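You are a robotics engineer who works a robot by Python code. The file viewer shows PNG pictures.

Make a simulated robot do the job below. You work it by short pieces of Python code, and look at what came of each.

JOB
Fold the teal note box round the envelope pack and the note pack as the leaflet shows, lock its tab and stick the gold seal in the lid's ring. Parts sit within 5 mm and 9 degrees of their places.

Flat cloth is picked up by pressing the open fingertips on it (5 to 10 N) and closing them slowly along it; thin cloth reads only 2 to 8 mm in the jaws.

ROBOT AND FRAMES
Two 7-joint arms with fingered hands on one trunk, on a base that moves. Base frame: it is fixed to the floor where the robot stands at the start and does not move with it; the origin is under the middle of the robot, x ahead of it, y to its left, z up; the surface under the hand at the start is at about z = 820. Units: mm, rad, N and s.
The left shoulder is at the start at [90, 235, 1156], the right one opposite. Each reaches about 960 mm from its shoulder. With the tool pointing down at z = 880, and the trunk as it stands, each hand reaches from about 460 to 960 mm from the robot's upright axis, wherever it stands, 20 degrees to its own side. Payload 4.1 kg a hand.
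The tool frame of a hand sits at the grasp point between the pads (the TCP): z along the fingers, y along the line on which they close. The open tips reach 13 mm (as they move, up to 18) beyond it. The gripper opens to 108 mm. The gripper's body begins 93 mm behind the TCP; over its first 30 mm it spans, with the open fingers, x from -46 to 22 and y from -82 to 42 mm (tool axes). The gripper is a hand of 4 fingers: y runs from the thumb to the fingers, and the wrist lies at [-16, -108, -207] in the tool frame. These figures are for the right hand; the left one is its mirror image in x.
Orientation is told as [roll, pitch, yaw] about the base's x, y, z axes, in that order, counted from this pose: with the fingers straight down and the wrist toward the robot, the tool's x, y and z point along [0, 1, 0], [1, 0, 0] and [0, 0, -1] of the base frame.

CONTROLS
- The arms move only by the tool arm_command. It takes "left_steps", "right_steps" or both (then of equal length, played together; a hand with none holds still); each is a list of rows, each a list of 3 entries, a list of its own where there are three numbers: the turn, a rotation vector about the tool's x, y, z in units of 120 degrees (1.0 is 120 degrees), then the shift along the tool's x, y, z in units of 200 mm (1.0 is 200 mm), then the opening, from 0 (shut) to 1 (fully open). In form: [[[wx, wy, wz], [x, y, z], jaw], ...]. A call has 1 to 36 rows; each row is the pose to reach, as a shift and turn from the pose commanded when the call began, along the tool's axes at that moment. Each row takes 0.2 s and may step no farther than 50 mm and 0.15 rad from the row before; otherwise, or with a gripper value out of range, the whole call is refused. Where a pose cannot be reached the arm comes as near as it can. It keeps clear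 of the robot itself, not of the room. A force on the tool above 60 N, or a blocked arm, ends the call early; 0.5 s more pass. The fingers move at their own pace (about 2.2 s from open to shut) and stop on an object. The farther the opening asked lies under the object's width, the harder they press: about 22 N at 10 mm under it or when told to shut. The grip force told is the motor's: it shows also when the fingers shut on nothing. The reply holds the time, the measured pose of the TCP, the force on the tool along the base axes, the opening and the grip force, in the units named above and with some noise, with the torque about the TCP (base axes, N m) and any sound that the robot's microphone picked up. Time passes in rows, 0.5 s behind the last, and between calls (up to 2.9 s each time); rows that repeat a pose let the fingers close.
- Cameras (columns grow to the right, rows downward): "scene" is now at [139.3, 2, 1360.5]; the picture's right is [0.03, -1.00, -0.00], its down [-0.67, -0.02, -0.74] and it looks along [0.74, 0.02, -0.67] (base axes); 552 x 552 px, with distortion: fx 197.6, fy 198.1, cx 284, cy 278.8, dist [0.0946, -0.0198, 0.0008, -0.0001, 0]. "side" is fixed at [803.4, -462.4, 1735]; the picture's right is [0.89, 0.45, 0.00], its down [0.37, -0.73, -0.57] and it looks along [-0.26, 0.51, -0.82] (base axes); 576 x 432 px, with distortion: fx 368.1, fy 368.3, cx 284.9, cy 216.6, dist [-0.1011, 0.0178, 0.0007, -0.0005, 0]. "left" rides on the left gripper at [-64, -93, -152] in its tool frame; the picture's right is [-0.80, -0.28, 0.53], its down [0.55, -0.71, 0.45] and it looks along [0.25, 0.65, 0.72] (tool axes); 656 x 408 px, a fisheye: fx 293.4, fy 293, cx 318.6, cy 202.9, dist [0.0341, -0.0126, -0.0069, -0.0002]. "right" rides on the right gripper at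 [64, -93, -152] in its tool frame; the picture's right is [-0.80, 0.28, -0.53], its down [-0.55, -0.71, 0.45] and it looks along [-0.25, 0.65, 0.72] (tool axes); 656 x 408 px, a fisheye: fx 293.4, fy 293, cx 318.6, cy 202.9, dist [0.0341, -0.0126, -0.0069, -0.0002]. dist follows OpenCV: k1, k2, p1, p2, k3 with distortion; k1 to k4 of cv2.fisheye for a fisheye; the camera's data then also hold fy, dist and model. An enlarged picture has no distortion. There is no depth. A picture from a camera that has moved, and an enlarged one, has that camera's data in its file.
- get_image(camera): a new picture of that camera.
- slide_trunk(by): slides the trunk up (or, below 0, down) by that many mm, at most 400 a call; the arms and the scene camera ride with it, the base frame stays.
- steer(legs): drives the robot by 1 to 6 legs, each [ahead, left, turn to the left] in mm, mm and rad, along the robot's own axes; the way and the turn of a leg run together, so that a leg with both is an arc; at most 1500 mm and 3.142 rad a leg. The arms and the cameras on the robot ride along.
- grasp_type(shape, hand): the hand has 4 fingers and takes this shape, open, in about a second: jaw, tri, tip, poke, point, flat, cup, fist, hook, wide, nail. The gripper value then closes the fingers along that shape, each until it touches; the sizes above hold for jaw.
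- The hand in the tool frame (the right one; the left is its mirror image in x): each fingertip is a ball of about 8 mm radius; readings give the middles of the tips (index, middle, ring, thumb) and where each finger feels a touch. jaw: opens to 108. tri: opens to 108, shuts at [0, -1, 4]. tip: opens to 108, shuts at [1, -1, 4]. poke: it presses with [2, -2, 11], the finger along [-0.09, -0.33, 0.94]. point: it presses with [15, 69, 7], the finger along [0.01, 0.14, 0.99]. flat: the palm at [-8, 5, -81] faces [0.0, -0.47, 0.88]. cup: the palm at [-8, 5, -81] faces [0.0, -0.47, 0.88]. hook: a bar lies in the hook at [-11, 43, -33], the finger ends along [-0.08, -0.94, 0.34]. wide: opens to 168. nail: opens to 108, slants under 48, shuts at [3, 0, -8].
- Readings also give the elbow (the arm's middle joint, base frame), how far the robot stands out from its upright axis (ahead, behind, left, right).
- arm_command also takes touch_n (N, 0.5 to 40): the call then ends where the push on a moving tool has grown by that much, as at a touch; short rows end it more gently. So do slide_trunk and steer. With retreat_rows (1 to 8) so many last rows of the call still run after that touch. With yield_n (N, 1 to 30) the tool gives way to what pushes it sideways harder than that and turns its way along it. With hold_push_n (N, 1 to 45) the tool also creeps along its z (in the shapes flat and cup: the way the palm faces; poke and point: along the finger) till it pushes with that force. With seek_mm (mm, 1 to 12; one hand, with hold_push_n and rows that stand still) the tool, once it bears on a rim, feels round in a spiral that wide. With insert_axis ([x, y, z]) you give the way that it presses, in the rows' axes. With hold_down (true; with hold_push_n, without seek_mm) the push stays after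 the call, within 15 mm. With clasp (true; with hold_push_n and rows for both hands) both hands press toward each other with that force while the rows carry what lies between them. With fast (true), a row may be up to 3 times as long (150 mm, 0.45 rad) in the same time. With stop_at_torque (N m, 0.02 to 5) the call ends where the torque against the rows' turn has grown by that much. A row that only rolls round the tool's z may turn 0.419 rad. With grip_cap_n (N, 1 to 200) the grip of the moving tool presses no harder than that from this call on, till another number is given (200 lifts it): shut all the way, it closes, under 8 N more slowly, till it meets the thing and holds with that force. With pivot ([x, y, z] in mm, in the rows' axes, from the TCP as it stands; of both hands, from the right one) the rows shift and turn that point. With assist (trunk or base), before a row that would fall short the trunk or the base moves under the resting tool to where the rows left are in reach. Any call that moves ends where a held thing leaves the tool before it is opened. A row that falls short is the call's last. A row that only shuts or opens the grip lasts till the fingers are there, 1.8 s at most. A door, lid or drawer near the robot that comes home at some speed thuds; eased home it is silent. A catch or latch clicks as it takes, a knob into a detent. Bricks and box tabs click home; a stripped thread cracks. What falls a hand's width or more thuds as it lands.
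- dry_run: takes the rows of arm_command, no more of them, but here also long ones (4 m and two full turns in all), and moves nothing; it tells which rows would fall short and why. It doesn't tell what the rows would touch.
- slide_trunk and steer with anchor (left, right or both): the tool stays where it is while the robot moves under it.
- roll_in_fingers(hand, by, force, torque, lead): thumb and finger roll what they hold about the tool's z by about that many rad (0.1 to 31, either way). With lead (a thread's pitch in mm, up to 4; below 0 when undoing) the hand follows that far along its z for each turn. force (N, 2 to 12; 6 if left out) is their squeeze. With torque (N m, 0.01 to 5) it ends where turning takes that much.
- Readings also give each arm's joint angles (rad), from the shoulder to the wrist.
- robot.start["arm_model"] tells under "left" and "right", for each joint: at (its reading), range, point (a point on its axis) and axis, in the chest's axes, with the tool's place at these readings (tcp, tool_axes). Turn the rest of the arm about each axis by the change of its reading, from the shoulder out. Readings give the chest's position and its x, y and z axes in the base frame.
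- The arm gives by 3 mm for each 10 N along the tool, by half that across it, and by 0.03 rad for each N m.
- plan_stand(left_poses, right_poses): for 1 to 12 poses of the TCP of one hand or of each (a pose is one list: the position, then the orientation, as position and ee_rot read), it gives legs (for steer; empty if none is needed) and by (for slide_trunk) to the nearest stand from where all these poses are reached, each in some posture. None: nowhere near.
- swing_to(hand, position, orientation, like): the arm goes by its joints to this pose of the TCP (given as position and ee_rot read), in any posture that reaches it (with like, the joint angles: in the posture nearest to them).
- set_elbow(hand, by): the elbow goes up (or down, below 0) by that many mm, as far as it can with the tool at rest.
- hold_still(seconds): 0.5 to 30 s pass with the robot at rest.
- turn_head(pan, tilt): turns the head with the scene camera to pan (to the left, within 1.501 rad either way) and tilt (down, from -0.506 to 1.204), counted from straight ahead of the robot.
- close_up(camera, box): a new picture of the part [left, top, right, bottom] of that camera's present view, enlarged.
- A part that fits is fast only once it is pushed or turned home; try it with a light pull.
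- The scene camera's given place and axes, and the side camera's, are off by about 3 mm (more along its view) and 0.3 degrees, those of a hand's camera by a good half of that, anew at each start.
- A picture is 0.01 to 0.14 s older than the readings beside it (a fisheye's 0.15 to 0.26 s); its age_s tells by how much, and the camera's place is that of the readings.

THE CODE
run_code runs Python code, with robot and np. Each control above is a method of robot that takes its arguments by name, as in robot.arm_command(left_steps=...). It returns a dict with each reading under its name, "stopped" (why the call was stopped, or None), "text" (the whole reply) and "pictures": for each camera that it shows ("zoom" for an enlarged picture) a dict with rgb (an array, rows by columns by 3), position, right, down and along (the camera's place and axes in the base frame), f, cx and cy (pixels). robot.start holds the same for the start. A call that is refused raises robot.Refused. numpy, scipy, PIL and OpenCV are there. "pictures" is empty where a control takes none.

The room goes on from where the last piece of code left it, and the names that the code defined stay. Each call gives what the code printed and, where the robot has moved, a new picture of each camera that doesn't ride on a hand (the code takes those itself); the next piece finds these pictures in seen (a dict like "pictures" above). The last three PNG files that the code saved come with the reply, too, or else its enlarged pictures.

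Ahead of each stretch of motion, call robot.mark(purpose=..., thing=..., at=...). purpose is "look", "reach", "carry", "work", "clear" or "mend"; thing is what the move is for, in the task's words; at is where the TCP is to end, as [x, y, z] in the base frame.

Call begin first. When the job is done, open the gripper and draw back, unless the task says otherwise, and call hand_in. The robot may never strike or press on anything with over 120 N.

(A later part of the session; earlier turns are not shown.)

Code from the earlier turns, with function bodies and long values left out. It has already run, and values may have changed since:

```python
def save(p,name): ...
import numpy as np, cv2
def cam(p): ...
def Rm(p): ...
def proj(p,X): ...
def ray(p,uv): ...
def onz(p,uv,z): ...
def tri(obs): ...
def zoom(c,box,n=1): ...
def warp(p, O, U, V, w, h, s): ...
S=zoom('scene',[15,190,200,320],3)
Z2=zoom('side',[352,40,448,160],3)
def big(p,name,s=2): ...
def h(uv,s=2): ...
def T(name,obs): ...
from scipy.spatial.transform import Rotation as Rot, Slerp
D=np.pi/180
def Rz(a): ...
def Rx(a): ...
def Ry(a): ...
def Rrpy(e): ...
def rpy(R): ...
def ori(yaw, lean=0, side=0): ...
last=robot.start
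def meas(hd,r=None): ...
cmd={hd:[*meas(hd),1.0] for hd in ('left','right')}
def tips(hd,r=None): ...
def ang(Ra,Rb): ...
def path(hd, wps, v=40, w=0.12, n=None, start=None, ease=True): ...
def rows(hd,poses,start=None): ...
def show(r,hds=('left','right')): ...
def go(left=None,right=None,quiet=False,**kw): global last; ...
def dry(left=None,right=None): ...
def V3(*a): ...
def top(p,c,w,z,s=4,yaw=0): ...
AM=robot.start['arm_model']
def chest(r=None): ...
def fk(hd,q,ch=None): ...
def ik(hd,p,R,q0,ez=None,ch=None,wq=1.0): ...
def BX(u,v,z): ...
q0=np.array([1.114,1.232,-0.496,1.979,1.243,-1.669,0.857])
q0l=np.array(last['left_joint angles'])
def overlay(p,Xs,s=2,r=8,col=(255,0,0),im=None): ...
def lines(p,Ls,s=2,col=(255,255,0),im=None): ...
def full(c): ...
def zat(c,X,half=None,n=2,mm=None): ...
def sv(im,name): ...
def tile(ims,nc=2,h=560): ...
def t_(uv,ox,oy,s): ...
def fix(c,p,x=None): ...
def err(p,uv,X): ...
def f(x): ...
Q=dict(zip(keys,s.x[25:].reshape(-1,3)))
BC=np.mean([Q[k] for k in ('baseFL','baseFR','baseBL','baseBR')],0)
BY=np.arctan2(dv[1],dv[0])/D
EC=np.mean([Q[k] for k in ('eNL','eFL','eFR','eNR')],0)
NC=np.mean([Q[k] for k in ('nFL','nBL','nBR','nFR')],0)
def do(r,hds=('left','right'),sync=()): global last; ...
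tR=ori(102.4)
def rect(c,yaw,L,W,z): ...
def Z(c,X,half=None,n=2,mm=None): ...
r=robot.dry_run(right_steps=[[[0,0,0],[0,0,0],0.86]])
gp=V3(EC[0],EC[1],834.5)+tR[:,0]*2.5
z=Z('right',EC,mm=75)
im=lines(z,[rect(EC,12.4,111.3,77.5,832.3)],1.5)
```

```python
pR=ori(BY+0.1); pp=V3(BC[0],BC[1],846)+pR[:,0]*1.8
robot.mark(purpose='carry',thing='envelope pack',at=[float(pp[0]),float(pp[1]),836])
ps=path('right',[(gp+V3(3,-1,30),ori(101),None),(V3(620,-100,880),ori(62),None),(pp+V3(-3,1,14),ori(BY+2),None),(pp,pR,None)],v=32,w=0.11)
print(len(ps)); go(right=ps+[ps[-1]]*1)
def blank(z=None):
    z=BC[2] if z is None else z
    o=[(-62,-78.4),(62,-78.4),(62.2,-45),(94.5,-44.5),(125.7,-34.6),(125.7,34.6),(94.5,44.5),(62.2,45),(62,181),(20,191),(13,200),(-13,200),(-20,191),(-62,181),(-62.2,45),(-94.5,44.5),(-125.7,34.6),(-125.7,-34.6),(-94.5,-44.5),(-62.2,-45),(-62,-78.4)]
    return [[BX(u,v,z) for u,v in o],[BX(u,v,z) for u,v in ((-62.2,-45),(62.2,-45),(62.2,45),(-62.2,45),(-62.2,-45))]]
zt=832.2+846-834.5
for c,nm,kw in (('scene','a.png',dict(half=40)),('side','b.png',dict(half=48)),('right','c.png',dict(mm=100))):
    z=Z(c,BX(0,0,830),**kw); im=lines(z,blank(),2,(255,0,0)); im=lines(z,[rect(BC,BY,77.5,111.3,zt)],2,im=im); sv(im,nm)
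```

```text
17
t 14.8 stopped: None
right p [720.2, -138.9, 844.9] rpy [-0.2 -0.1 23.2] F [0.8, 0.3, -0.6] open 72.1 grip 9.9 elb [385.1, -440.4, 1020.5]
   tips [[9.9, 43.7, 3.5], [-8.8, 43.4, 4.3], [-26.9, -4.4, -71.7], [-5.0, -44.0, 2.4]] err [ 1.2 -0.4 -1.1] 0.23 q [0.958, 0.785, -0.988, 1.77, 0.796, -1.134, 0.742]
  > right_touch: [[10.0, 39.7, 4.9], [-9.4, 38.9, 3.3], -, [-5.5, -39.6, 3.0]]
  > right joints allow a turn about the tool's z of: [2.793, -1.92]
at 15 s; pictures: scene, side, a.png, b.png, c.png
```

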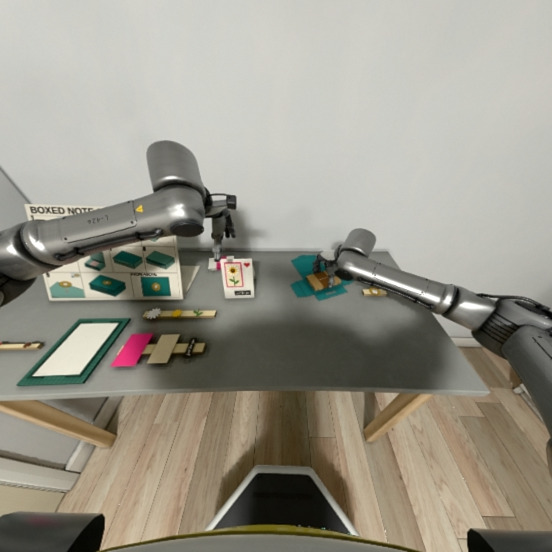

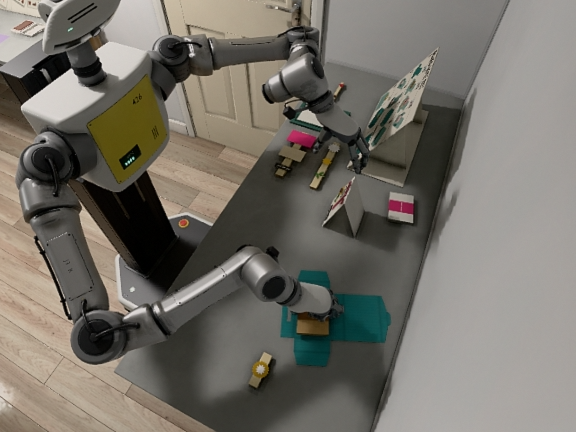

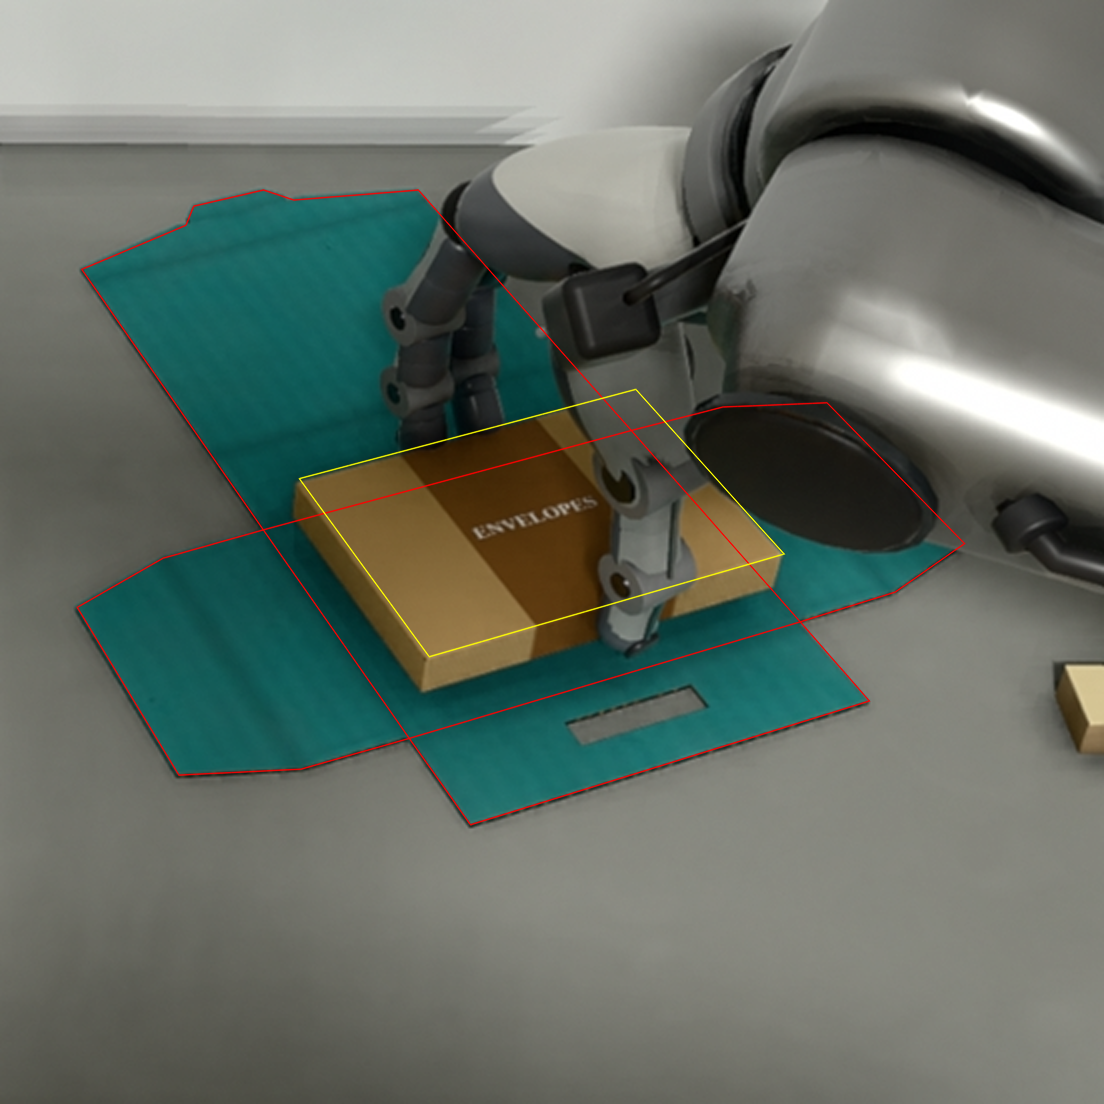

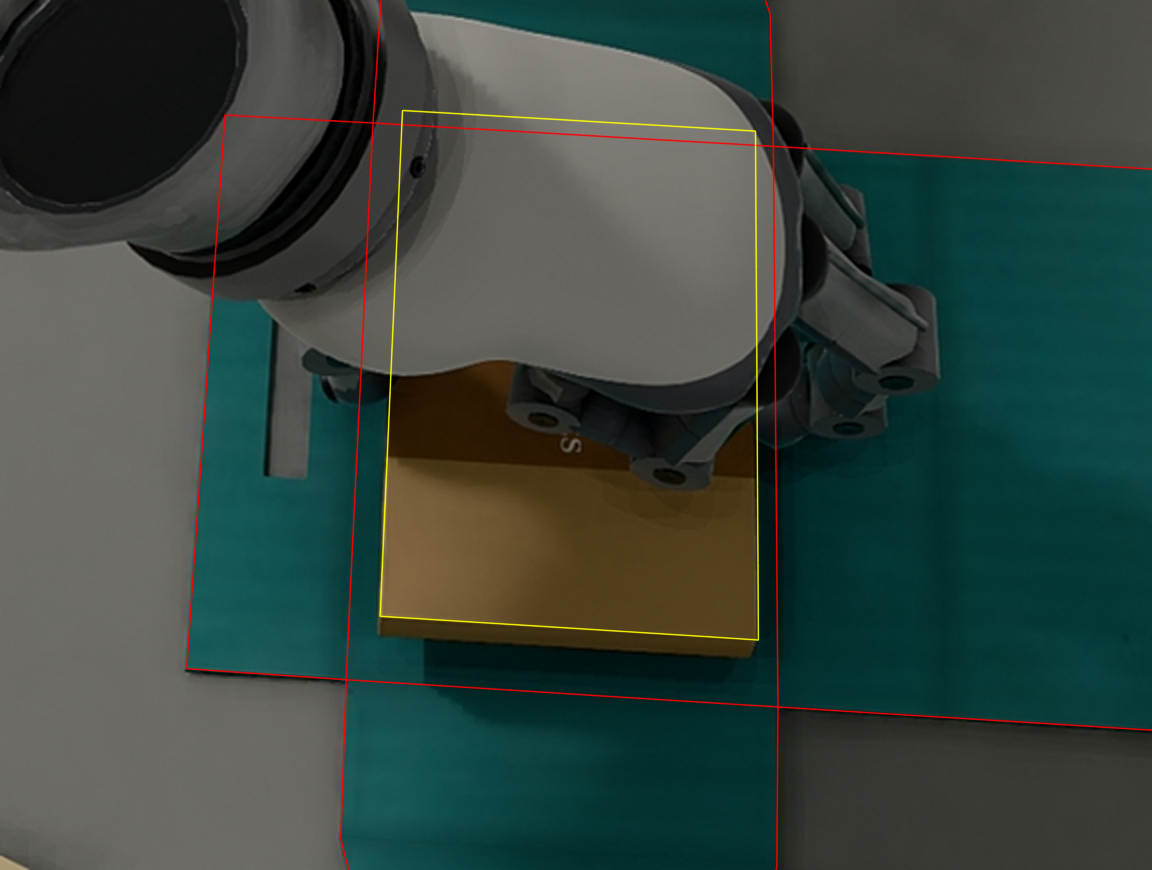

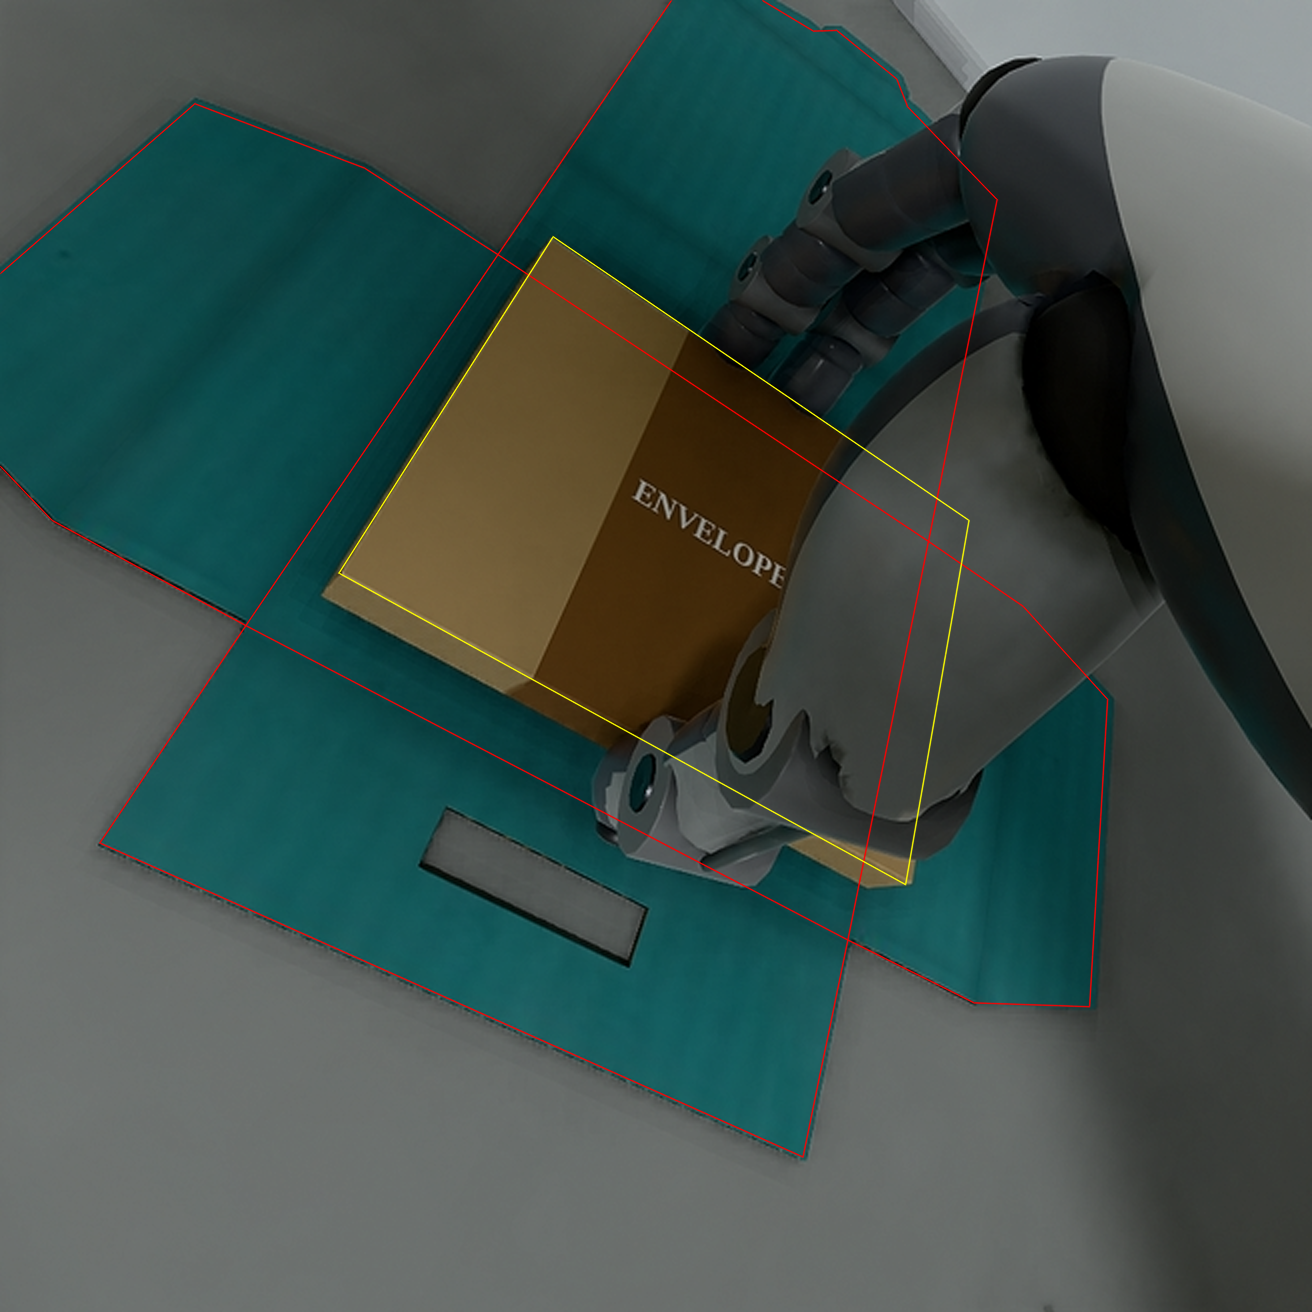

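```python
p1=pp+V3(0.3,-0.3,0); p1[2]=834.5
go(right=path('right',[(p1,pR,None)],v=3,ease=False),touch_n=2.5)
z=Z('right',BX(-62,-78,821),mm=14,n=3); big(z,'a.png',1.5)
z=Z('right',BX(20,-62,821),mm=14,n=3); big(z,'b.png',1.5)
```

```text
t 16.7 stopped: stopped in row 4 (right hand): the force on the tool changed by as much as was asked; the commanded pose now lies on the row's line, as far along as the tool got
right p [720.5, -138.6, 835.4] rpy [-0.2 -0.2 23.2] F [0.7, 0.0, 0.4] open 72.2 grip 9.6 elb [381.3, -438.0, 1011.3]
   tips [[9.9, 43.7, 3.5], [-8.8, 43.4, 4.3], [-26.9, -4.4, -71.7], [-5.0, -44.0, 2.4]] err [0. 0. 0.] 0.0 q [0.946, 0.778, -0.993, 1.754, 0.782, -1.119, 0.738]
  > right_touch: [[9.9, 38.2, 3.8], [-10.2, 39.2, 3.1], -, [-5.1, -39.5, 2.9]]
  > right joints allow a turn about the tool's z of: [2.793, -1.92]
  > stopped in row 4 (right hand): the force on the tool changed by as much as was asked; the commanded pose now lies on the row's line, as far along as the tool got
at 17 s; pictures: scene, side, a.png, b.png
```

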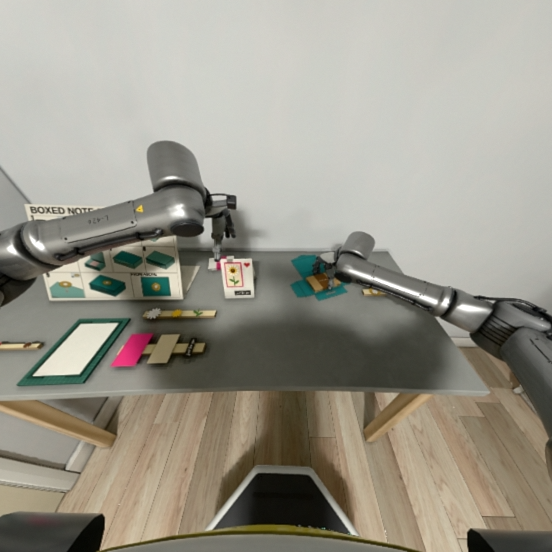

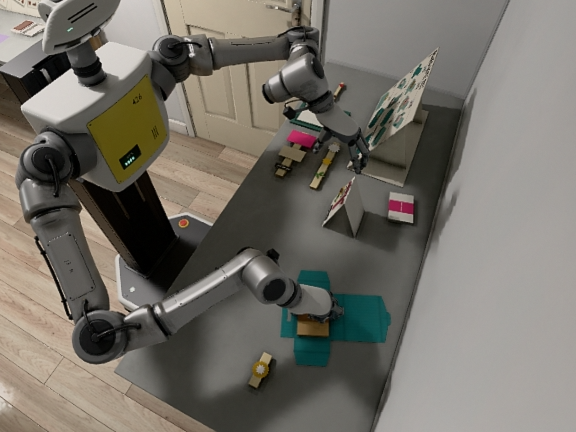

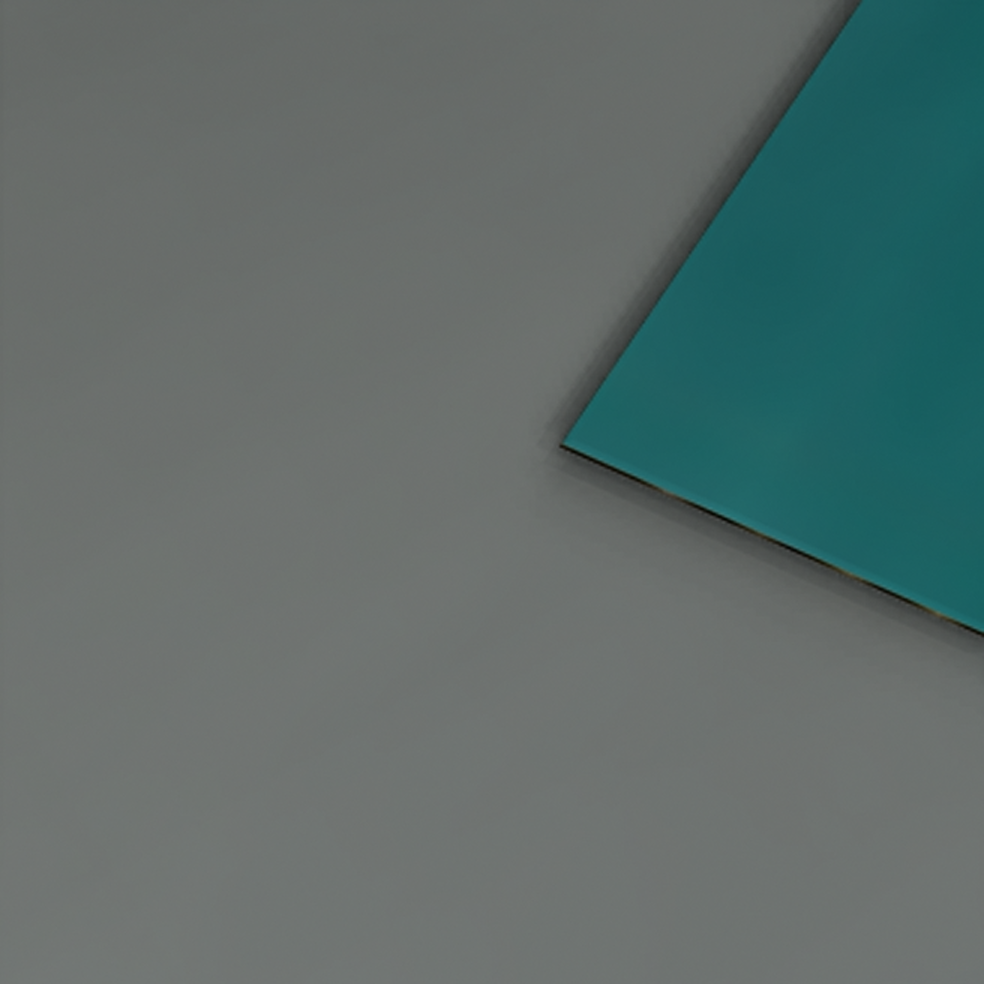

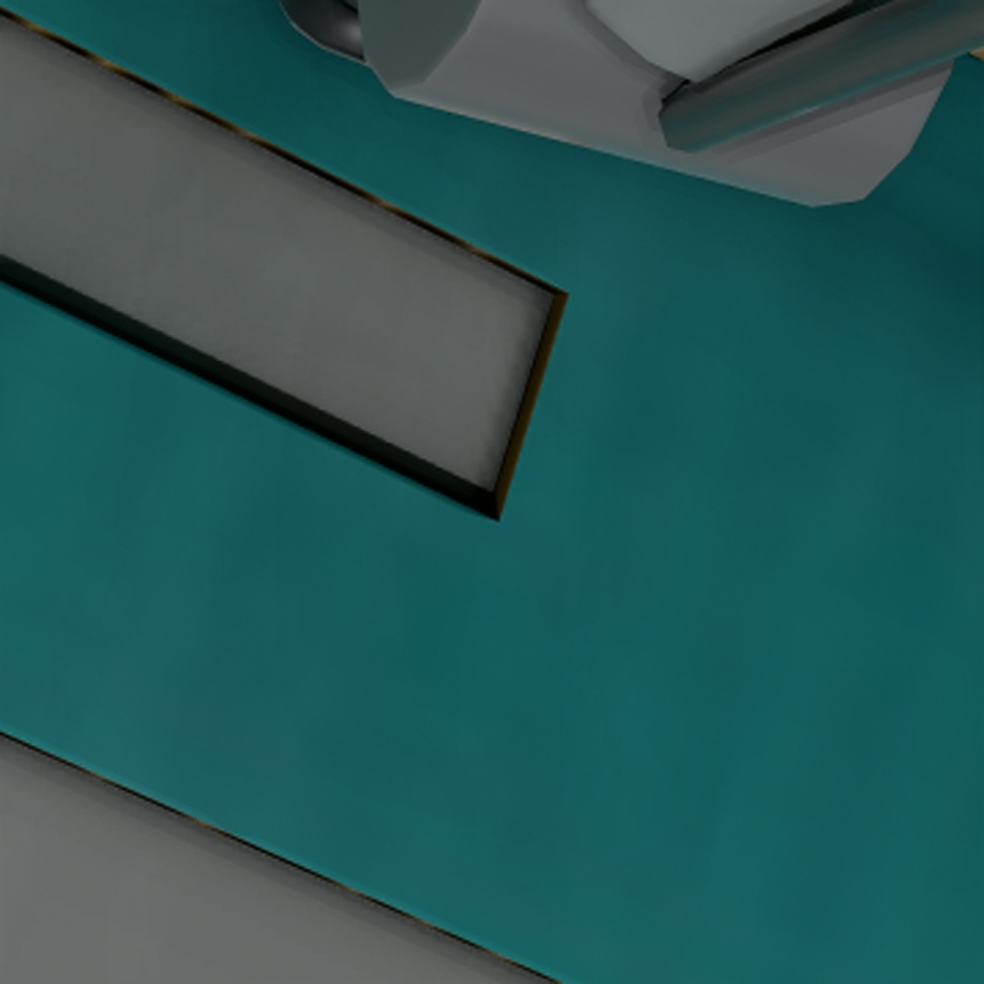

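```python
def grid(im,s,u0,v1,step=10):
    im=im.copy(); H,W=im.shape[:2]
    for u in np.arange(np.ceil(u0/step)*step,u0+W/s,step):
        x=int(round((u-u0)*s)); cv2.line(im,(x,0),(x,12),(255,255,0),1); cv2.putText(im,str(int(u)),(x-10,26),0,0.4,(255,255,0),1)
    for v in np.arange(np.floor(v1/step)*step,v1-H/s,-step):
        y=int(round((v1-v)*s)); cv2.line(im,(0,y),(12,y),(255,255,0),1); cv2.putText(im,str(int(v)),(14,y+4),0,0.4,(255,255,0),1)
    return im
def boxtop(p,u0,u1,v0,v1,z,s=8,gain=1.6):
    im=warp(p,BX(u0,v1,z),Rz(BY)@V3(0,-1,0),Rz(BY)@V3(-1,0,0),u1-u0,v1-v0,s)
    return grid(np.clip(im*gain,0,255).astype(np.uint8),s,u0,v1)
z=Z('side',BX(0,150,821),48,4); sv(boxtop(z,-70,70,140,210,BC[2],8,2.0),'a.png')
z=Z('right',BX(-10,150,821),n=4,mm=70); sv(boxtop(z,-70,70,60,210,BC[2],7,2.2),'b.png')
```

```text
at 17 s; pictures: a.png, b.png
```

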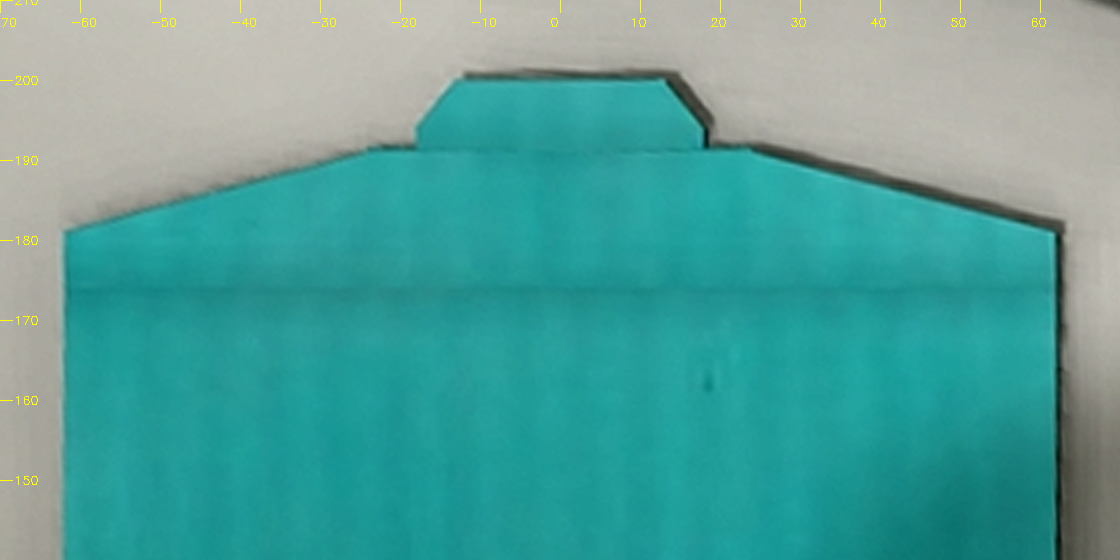

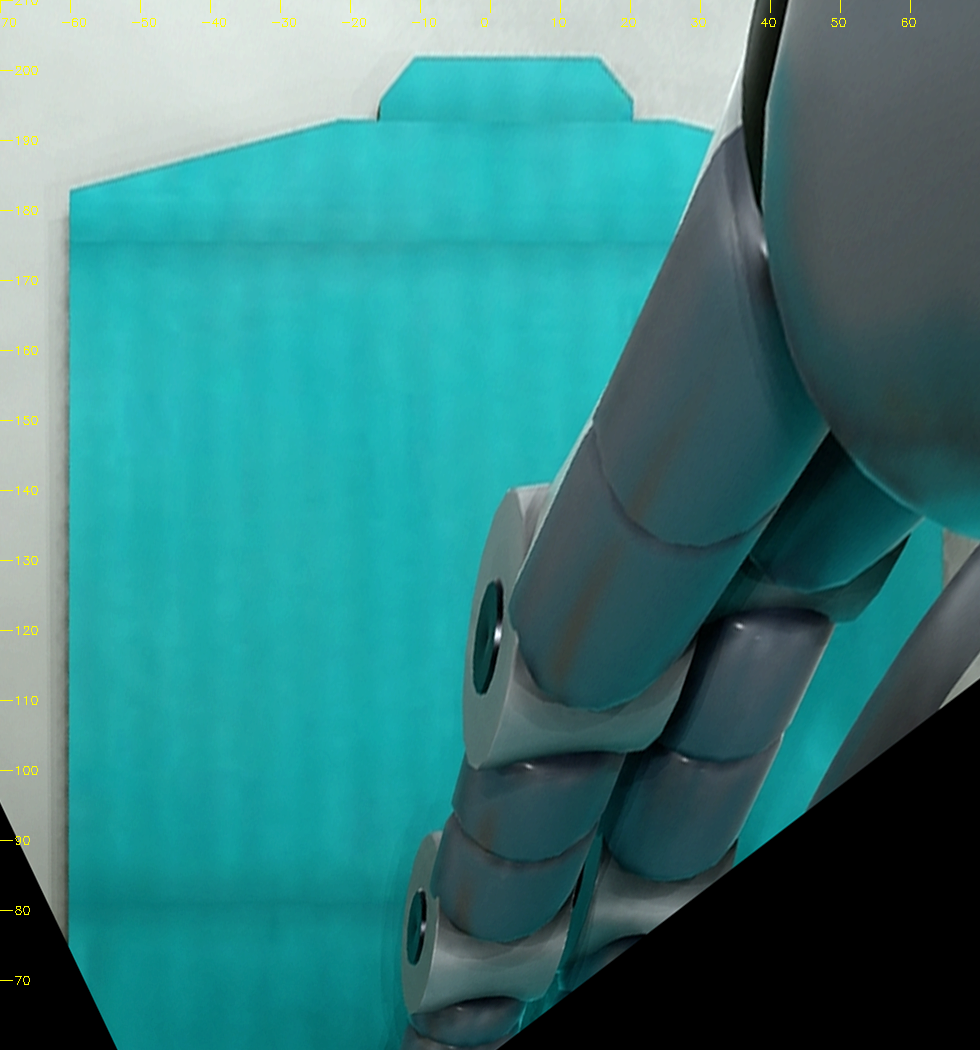

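```python
wp=BX(215,-70,925)
robot.mark(purpose='clear',thing='envelope pack',at=wp.tolist())
p0,Rr,_=cmd['right']
ps=[(p0,Rr,0.82)]
ps+=path('right',[(p0+V3(0,0,45),Rr,0.9),(BX(100,-30,915),ori(BY+4,8),1.0),(wp,ori(BY+8,15),1.0)],v=35,start=(p0,Rr,0.82))
go(right=ps)
# left hand: check the forearm against the card and the leaflet
ny=np.arctan2(*(Q['nBL']-Q['nFL']+Q['nBR']-Q['nFR'])[1::-1])/D; print(ny,np.linalg.norm(Q['nBL']-Q['nFL']),np.linalg.norm(Q['nBL']-Q['nBR']))
for z in (980,900,836):
    for ez in (1020,1080):
        q,e,J=ik('left',V3(NC[0],NC[1],z),ori(ny),q0l,ez); print(z,ez,q,J[3:].round().tolist())
z=Z('scene',BX(0,0,830),40); im=lines(z,blank(),2,(255,0,0)); im=lines(z,[rect(BC,BY,77.5,111.3,833.2)],2,im=im); sv(im,'a.png')
z=Z('side',BX(0,0,830),48); im=lines(z,blank(),2,(255,0,0)); im=lines(z,[rect(BC,BY,77.5,111.3,833.2)],2,im=im); sv(im,'b.png')
```

```text
t 21.1 stopped: None
right p [740.1, -365.4, 924.4] rpy [  0.2 -15.1  31.3] F [0.1, 0.7, -0.7] open 107.7 grip 0.0 elb [282.3, -564.3, 1081.8]
   tips [[9.1, 59.6, 4.1], [-8.7, 61.2, 3.6], [-27.0, -8.2, -60.5], [-6.8, -60.8, 2.8]] err [-0.2 -0.1 -0.6] 0.25 q [0.796, 1.215, -0.731, 1.702, 1.363, -0.716, 0.052]
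  > right joints allow a turn about the tool's z of: [2.967, -1.92]
14.675585287558457 73.6673900779229 105.13682460660995
980 1020 [ 1.05  0.55 -0.43  1.3   0.47 -1.58  0.71] [[428.0, 362.0, 1026.0], [528.0, 327.0, 1058.0], [715.0, 275.0, 1187.0], [747.0, 284.0, 1143.0]]
980 1080 [ 1.15  0.76 -0.79  1.36  0.75 -1.44  0.93] [[421.0, 414.0, 1081.0], [520.0, 369.0, 1099.0], [715.0, 275.0, 1187.0], [747.0, 284.0, 1143.0]]
900 1020 [ 1.01  0.67 -0.72  1.32  0.61 -1.37  0.9 ] [[409.0, 401.0, 1022.0], [511.0, 359.0, 1030.0], [715.0, 275.0, 1107.0], [747.0, 284.0, 1063.0]]
900 1080 [ 1.14  0.81 -1.05  1.36  0.8  -1.23  1.08] [[411.0, 430.0, 1080.0], [511.0, 383.0, 1073.0], [715.0, 275.0, 1107.0], [747.0, 284.0, 1063.0]]
836 1020 [ 1.    0.71 -0.92  1.28  0.65 -1.2   1.02] [[403.0, 412.0, 1021.0], [504.0, 370.0, 1009.0], [715.0, 275.0, 1043.0], [747.0, 284.0, 999.0]]
836 1080 [ 1.16  0.82 -1.27  1.31  0.82 -1.05  1.2 ] [[412.0, 429.0, 1079.0], [509.0, 385.0, 1053.0], [715.0, 275.0, 1043.0], [747.0, 284.0, 999.0]]
at 21 s; pictures: scene, side, a.png, b.png
```

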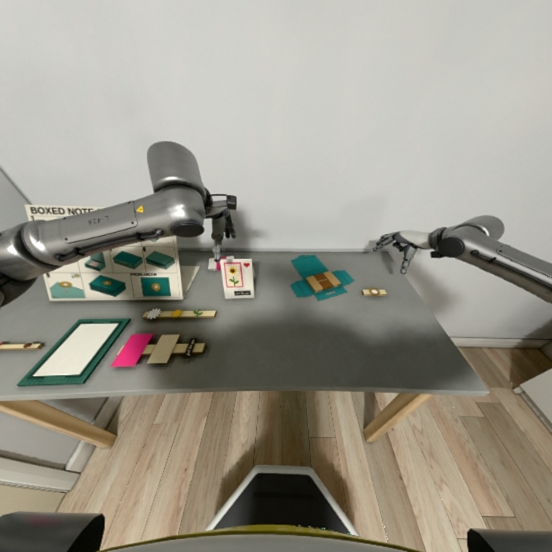

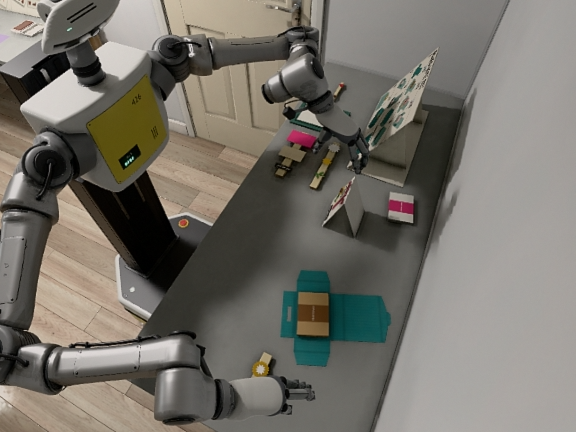

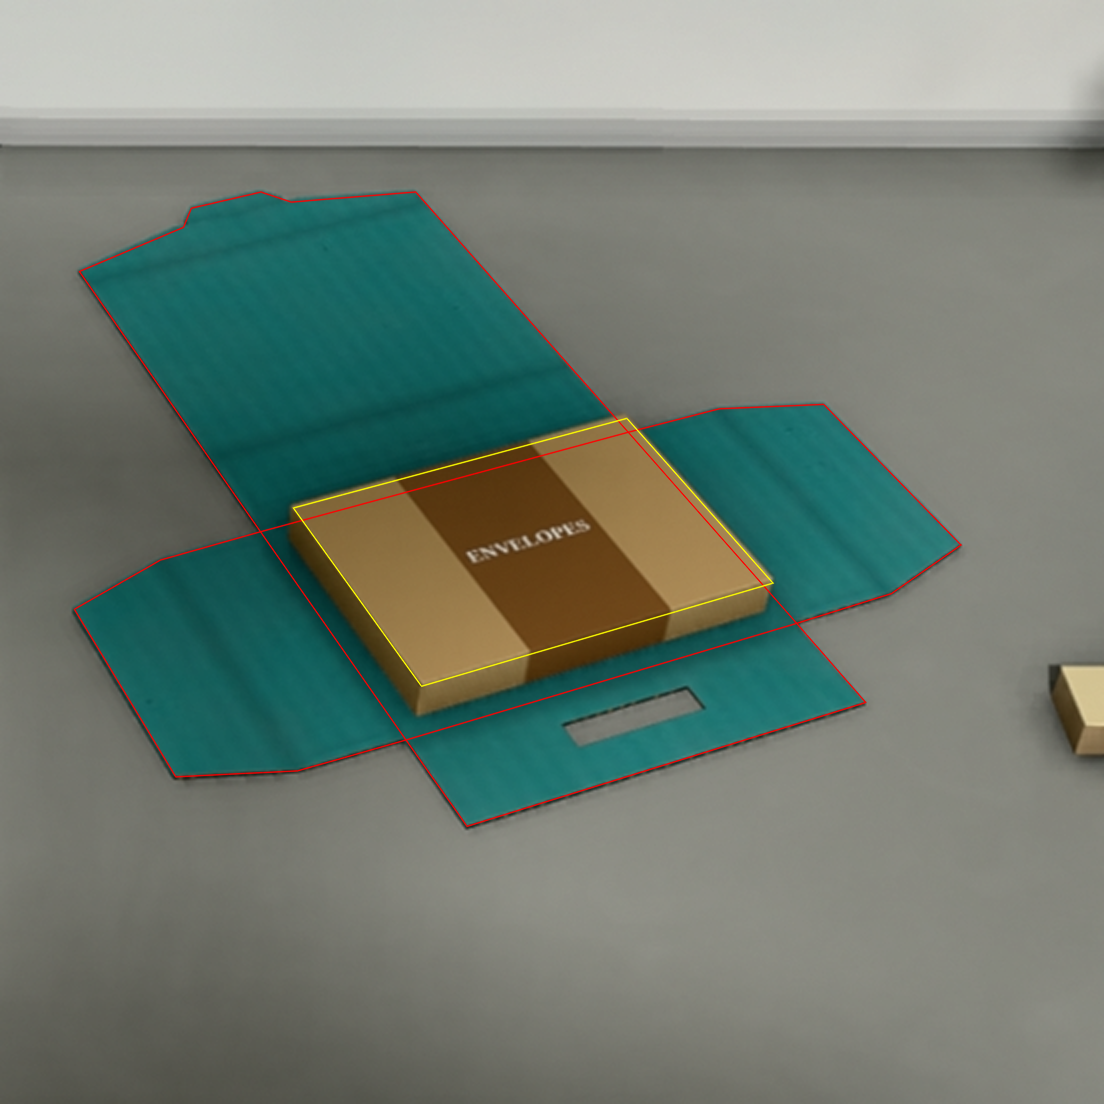

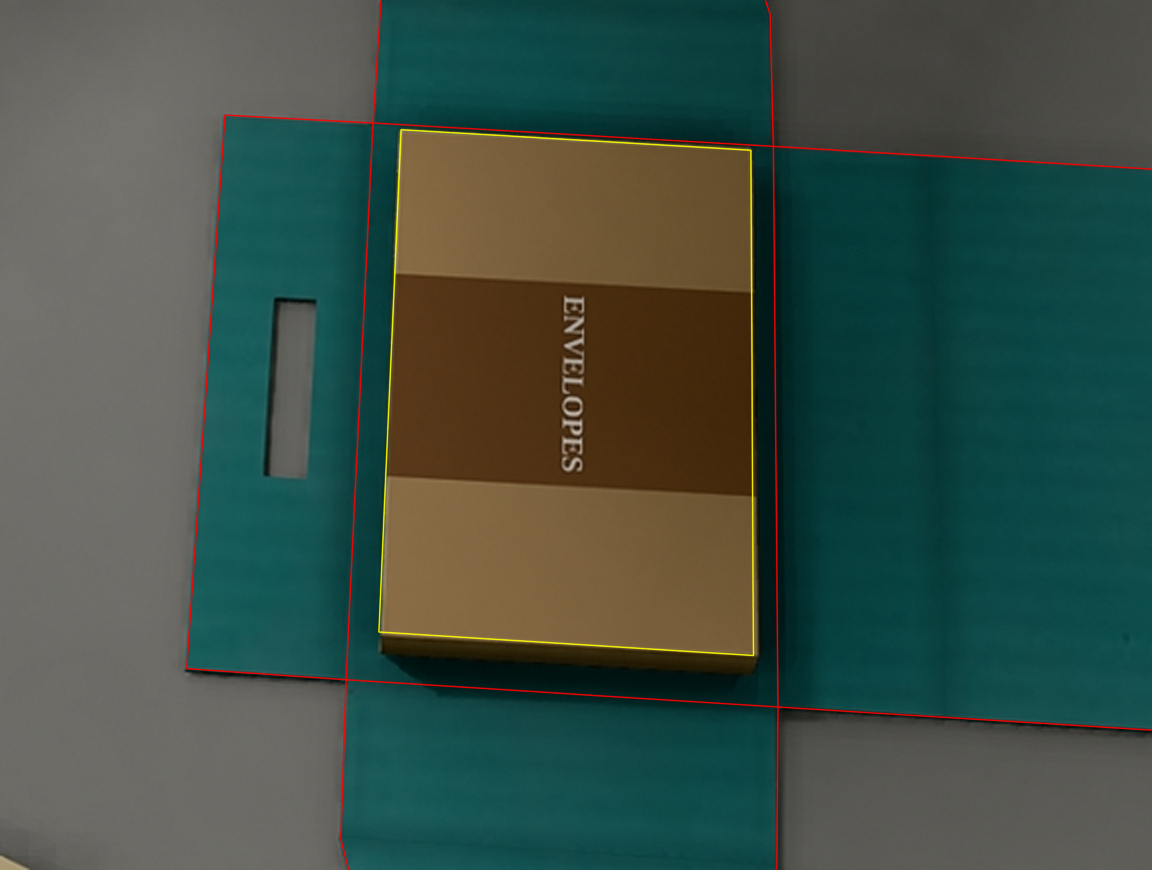

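```python
def fkax(hd,q,ch=None):
    m=AM[hd]; R=np.eye(3); A=[]
    for i in range(7):
        a=np.array(m['axis'][i],float); a/=np.linalg.norm(a); A.append(R@a); R=R@Rot.from_rotvec(a*(q[i]-m['at'][i])).as_matrix()
    cp,cR=ch or chest(); return np.array(A)@cR.T
def circ(c,a,r,n=24):
    a=a/np.linalg.norm(a); e=np.cross(a,[0.11,0.23,1]); e/=np.linalg.norm(e); g=np.cross(a,e); t=np.linspace(0,2*np.pi,n+1)
    return c+r*(np.outer(np.cos(t),e)+np.outer(np.sin(t),g))
ims=[]
for hd in ('left','right'):
    q=np.array(last[hd+'_joint angles']); a,b,J=fk(hd,q); A=fkax(hd,q); J=J+(meas(hd)[0]-a)
    Ls=[circ(J[5]+A[5]*d,A[5],40) for d in (-60,60)]+[circ(J[5]-A[4]*d*np.sign(A[4]@(J[5]-J[4])),A[4],42) for d in (70,150,230)]+[circ(J[6],A[6],40)]
    for c in ('scene','side'):
        z=Z(c,J[5],70 if c=='scene' else 100,1); ims.append(lines(z,Ls,1.5))
sv(tile(ims,2,600),'a.png')
Zb2=fix('side',Z2); S_=fix('scene',S)
LTL=tri([(S_,(29,124)),(Zb2,(431,27))])[0]; LBL=tri([(S_,(99,419)),(Zb2,(218,211))])[0]; LBR=onz(S_,(494,418),LBL[2])[0]; LTR=onz(Zb2,(327,296),LTL[2])[0]
print(LTL,LBL,LBR,LTR)
```

```text
[ 751.1   793.58 1084.7 ] [600.5  788.36 827.81] [614.22 367.16 827.81] [ 766.5   372.44 1084.7 ]
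at 21 s; pictures: a.png
```

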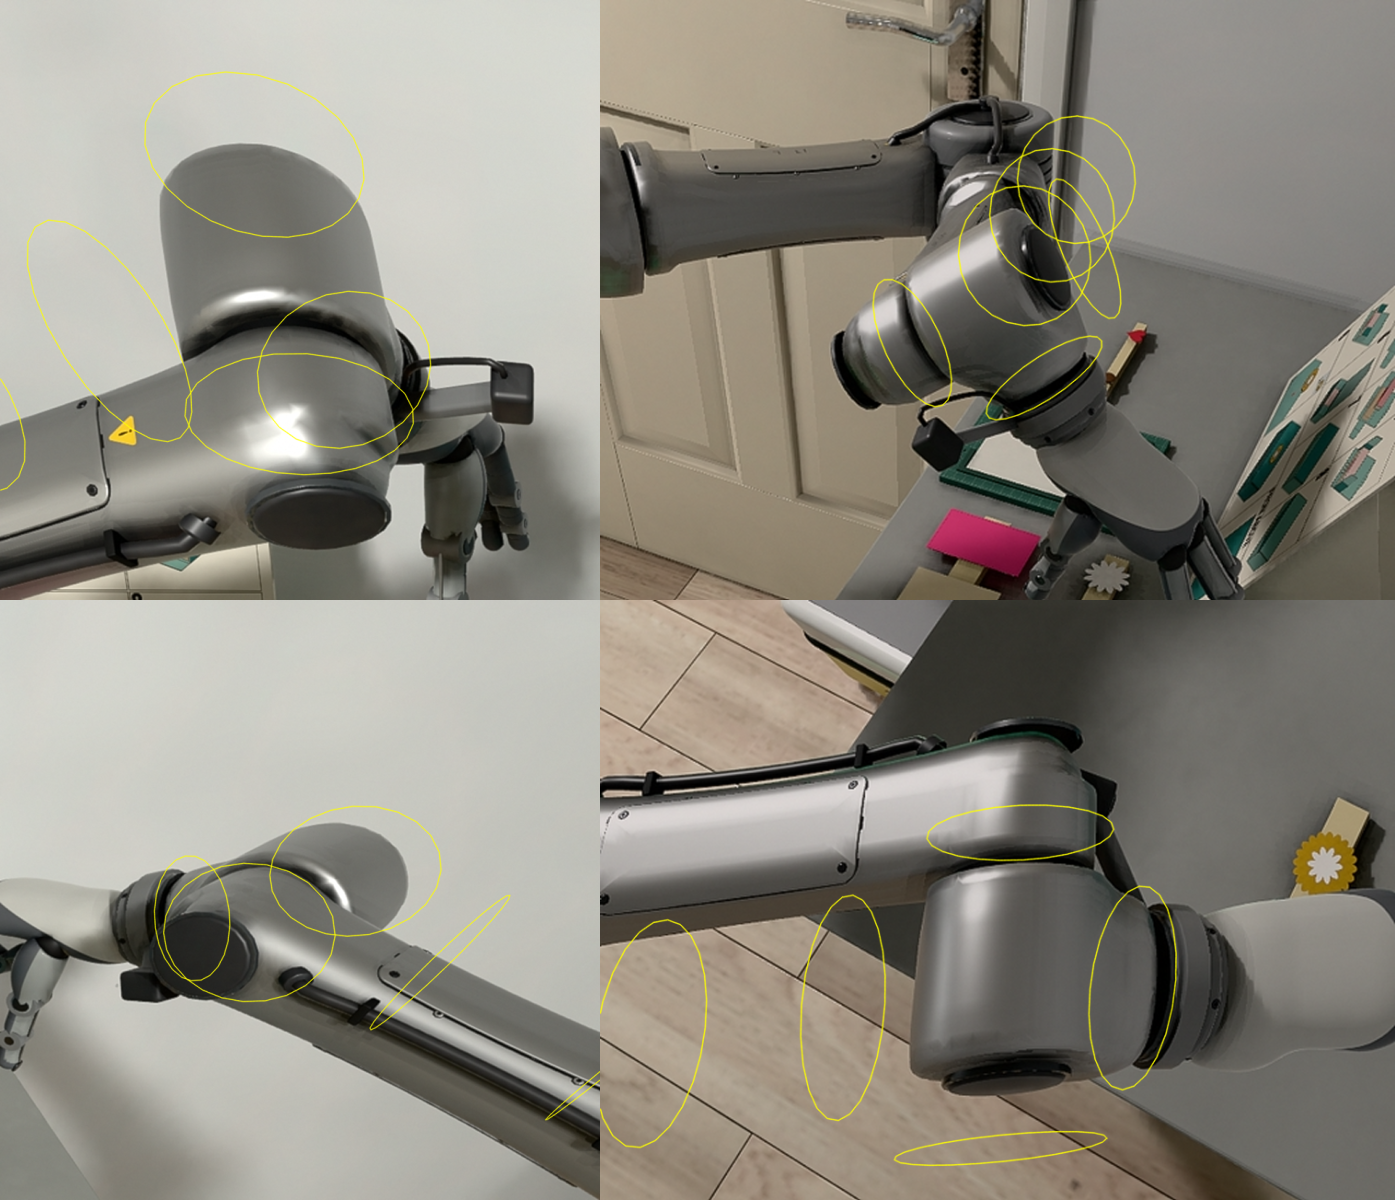

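```python
def cylpts(c0,c1,r,n=16,m=5):
    a=c1-c0; return np.concatenate([circ(c0+a*t,a,r,n) for t in np.linspace(0,1,m)])
def armparts(hd,q,ch=None,off=0):
    a,b,J=fk(hd,q,ch); A=fkax(hd,q,ch); J=J+off; a=a+off
    m=AM[hd]; sg=1 if hd=='left' else SGR
    n=A[5]*sg; fa=A[4]*np.sign(A[4]@(J[5]-J[4]))
    mx=1 if hd=='right' else -1
    def TT(x,y,z): return a+b@V3(mx*x,y,z)
    return {'house':(J[5]-42*n,J[5]+42*n,43),'fend':(J[5]+45*n,J[5]+100*n,38),'fore':(J[5]+66*n,J[4]+25*n,36),'elbow':(J[4],J[3],50),
            'flange':(J[6],J[6]+(J[6]-J[5])*0.55,38),'palm':(TT(-14,-60,-140),TT(-12,5,-95),34),'cam':(TT(64,-93,-152)-b@V3(-0.25*mx,0.65,0.72)*20,TT(64,-93,-152),19)}
q=np.array(last['right_joint angles']); print(fkax('right',q)[5]); SGR=1 if fkax('right',q)[5][1]>0 else -1
ims=[]
for hd in ('left','right'):
    q=np.array(last[hd+'_joint angles']); off=meas(hd)[0]-fk(hd,q)[0]; pr=armparts(hd,q,off=off)
    Ls=[circ(c,c1-c0,r) for c0,c1,r in pr.values() for c in (c0,c1)]
    for c in ('scene','side'):
        z=Z(c,pr['house'][0],80 if c=='scene' else 120,1); ims.append(lines(z,Ls,1.5))
sv(tile(ims,2,600),'a.png')
def quad(a,b,c,d,n=30):
    s,t=np.meshgrid(np.linspace(0,1,n),np.linspace(0,1,n)); s=s.reshape(-1,1); t=t.reshape(-1,1)
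    return (a*(1-s)+b*s)*(1-t)+(d*(1-s)+c*s)*t
dw=Q['cTL']-Q['cTR']; cFR=Q['cFR']; cBR=V3(2*Q['cTR'][0]-cFR[0],2*Q['cTR'][1]-cFR[1],820)
CARD=np.r_[quad(Q['cTL'],Q['cTR'],cFR,cFR+dw),quad(Q['cTL'],Q['cTR'],cBR,cBR+dw)]
LEAF=quad(LTR,LTR+V3(-4,100,0),LBR+V3(-4,100,0),LBR,50)
def dcyl(P_,c0,c1,r):
    a=c1-c0; L=np.linalg.norm(a); a=a/L; t=(P_-c0)@a; rad=np.linalg.norm(P_-c0-np.outer(t,a),axis=1)-r; ax=np.maximum(-t,t-L)
    return (np.hypot(np.maximum(rad,0),np.maximum(ax,0))+np.minimum(np.maximum(rad,ax),0)).min()
def clear(hd,p,R,ez,q_=None):
    q,e,J=ik(hd,p,R,q0l if hd=='left' else q0,ez); pr=armparts(hd,q)
    return q,e,J[3].round(),{k:(round(dcyl(CARD,*v)),round(dcyl(LEAF,*v))) for k,v in pr.items() if k!='elbow'}
for lean in (0,-10):
  for ez in (1000,1050,1100,1150):
    print(lean,ez,*clear('left',V3(NC[0],NC[1],834),ori(ny,lean),ez)[1:])
```

```text
[ 0.55 -0.84  0.04]
0 1000 0.013631087781094434 [ 400.  400. 1002.] {'house': (53, 38), 'fend': (0, 105), 'fore': (12, 97), 'flange': (63, 54), 'palm': (77, 70), 'cam': (55, 154)}
0 1050 0.009108929276873632 [ 407.  423. 1050.] {'house': (55, 39), 'fend': (-3, 97), 'fore': (11, 92), 'flange': (63, 54), 'palm': (77, 70), 'cam': (55, 154)}
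0 1100 0.00945481270615883 [ 415.  430. 1098.] {'house': (55, 40), 'fend': (-3, 90), 'fore': (21, 90), 'flange': (63, 54), 'palm': (77, 70), 'cam': (55, 154)}
0 1150 0.01316550879017134 [ 425.  424. 1147.] {'house': (53, 42), 'fend': (1, 83), 'fore': (34, 87), 'flange': (63, 54), 'palm': (77, 70), 'cam': (55, 154)}
-10 1000 0.03749671446890106 [ 421.  355. 1004.] {'house': (78, 29), 'fend': (43, 107), 'fore': (33, 96), 'flange': (91, 58), 'palm': (100, 78), 'cam': (89, 152)}
-10 1050 0.020623702543480775 [ 425.  389. 1051.] {'house': (81, 27), 'fend': (35, 99), 'fore': (41, 89), 'flange': (91, 58), 'palm': (100, 78), 'cam': (89, 152)}
-10 1100 0.019261068253784548 [ 431.  401. 1098.] {'house': (83, 27), 'fend': (31, 93), 'fore': (44, 87), 'flange': (91, 58), 'palm': (100, 78), 'cam': (89, 152)}
-10 1150 0.024740204094507487 [ 439.  396. 1146.] {'house': (85, 27), 'fend': (30, 88), 'fore': (44, 88), 'flange': (91, 58), 'palm': (100, 78), 'cam': (89, 152)}
at 21 s; pictures: a.png
```

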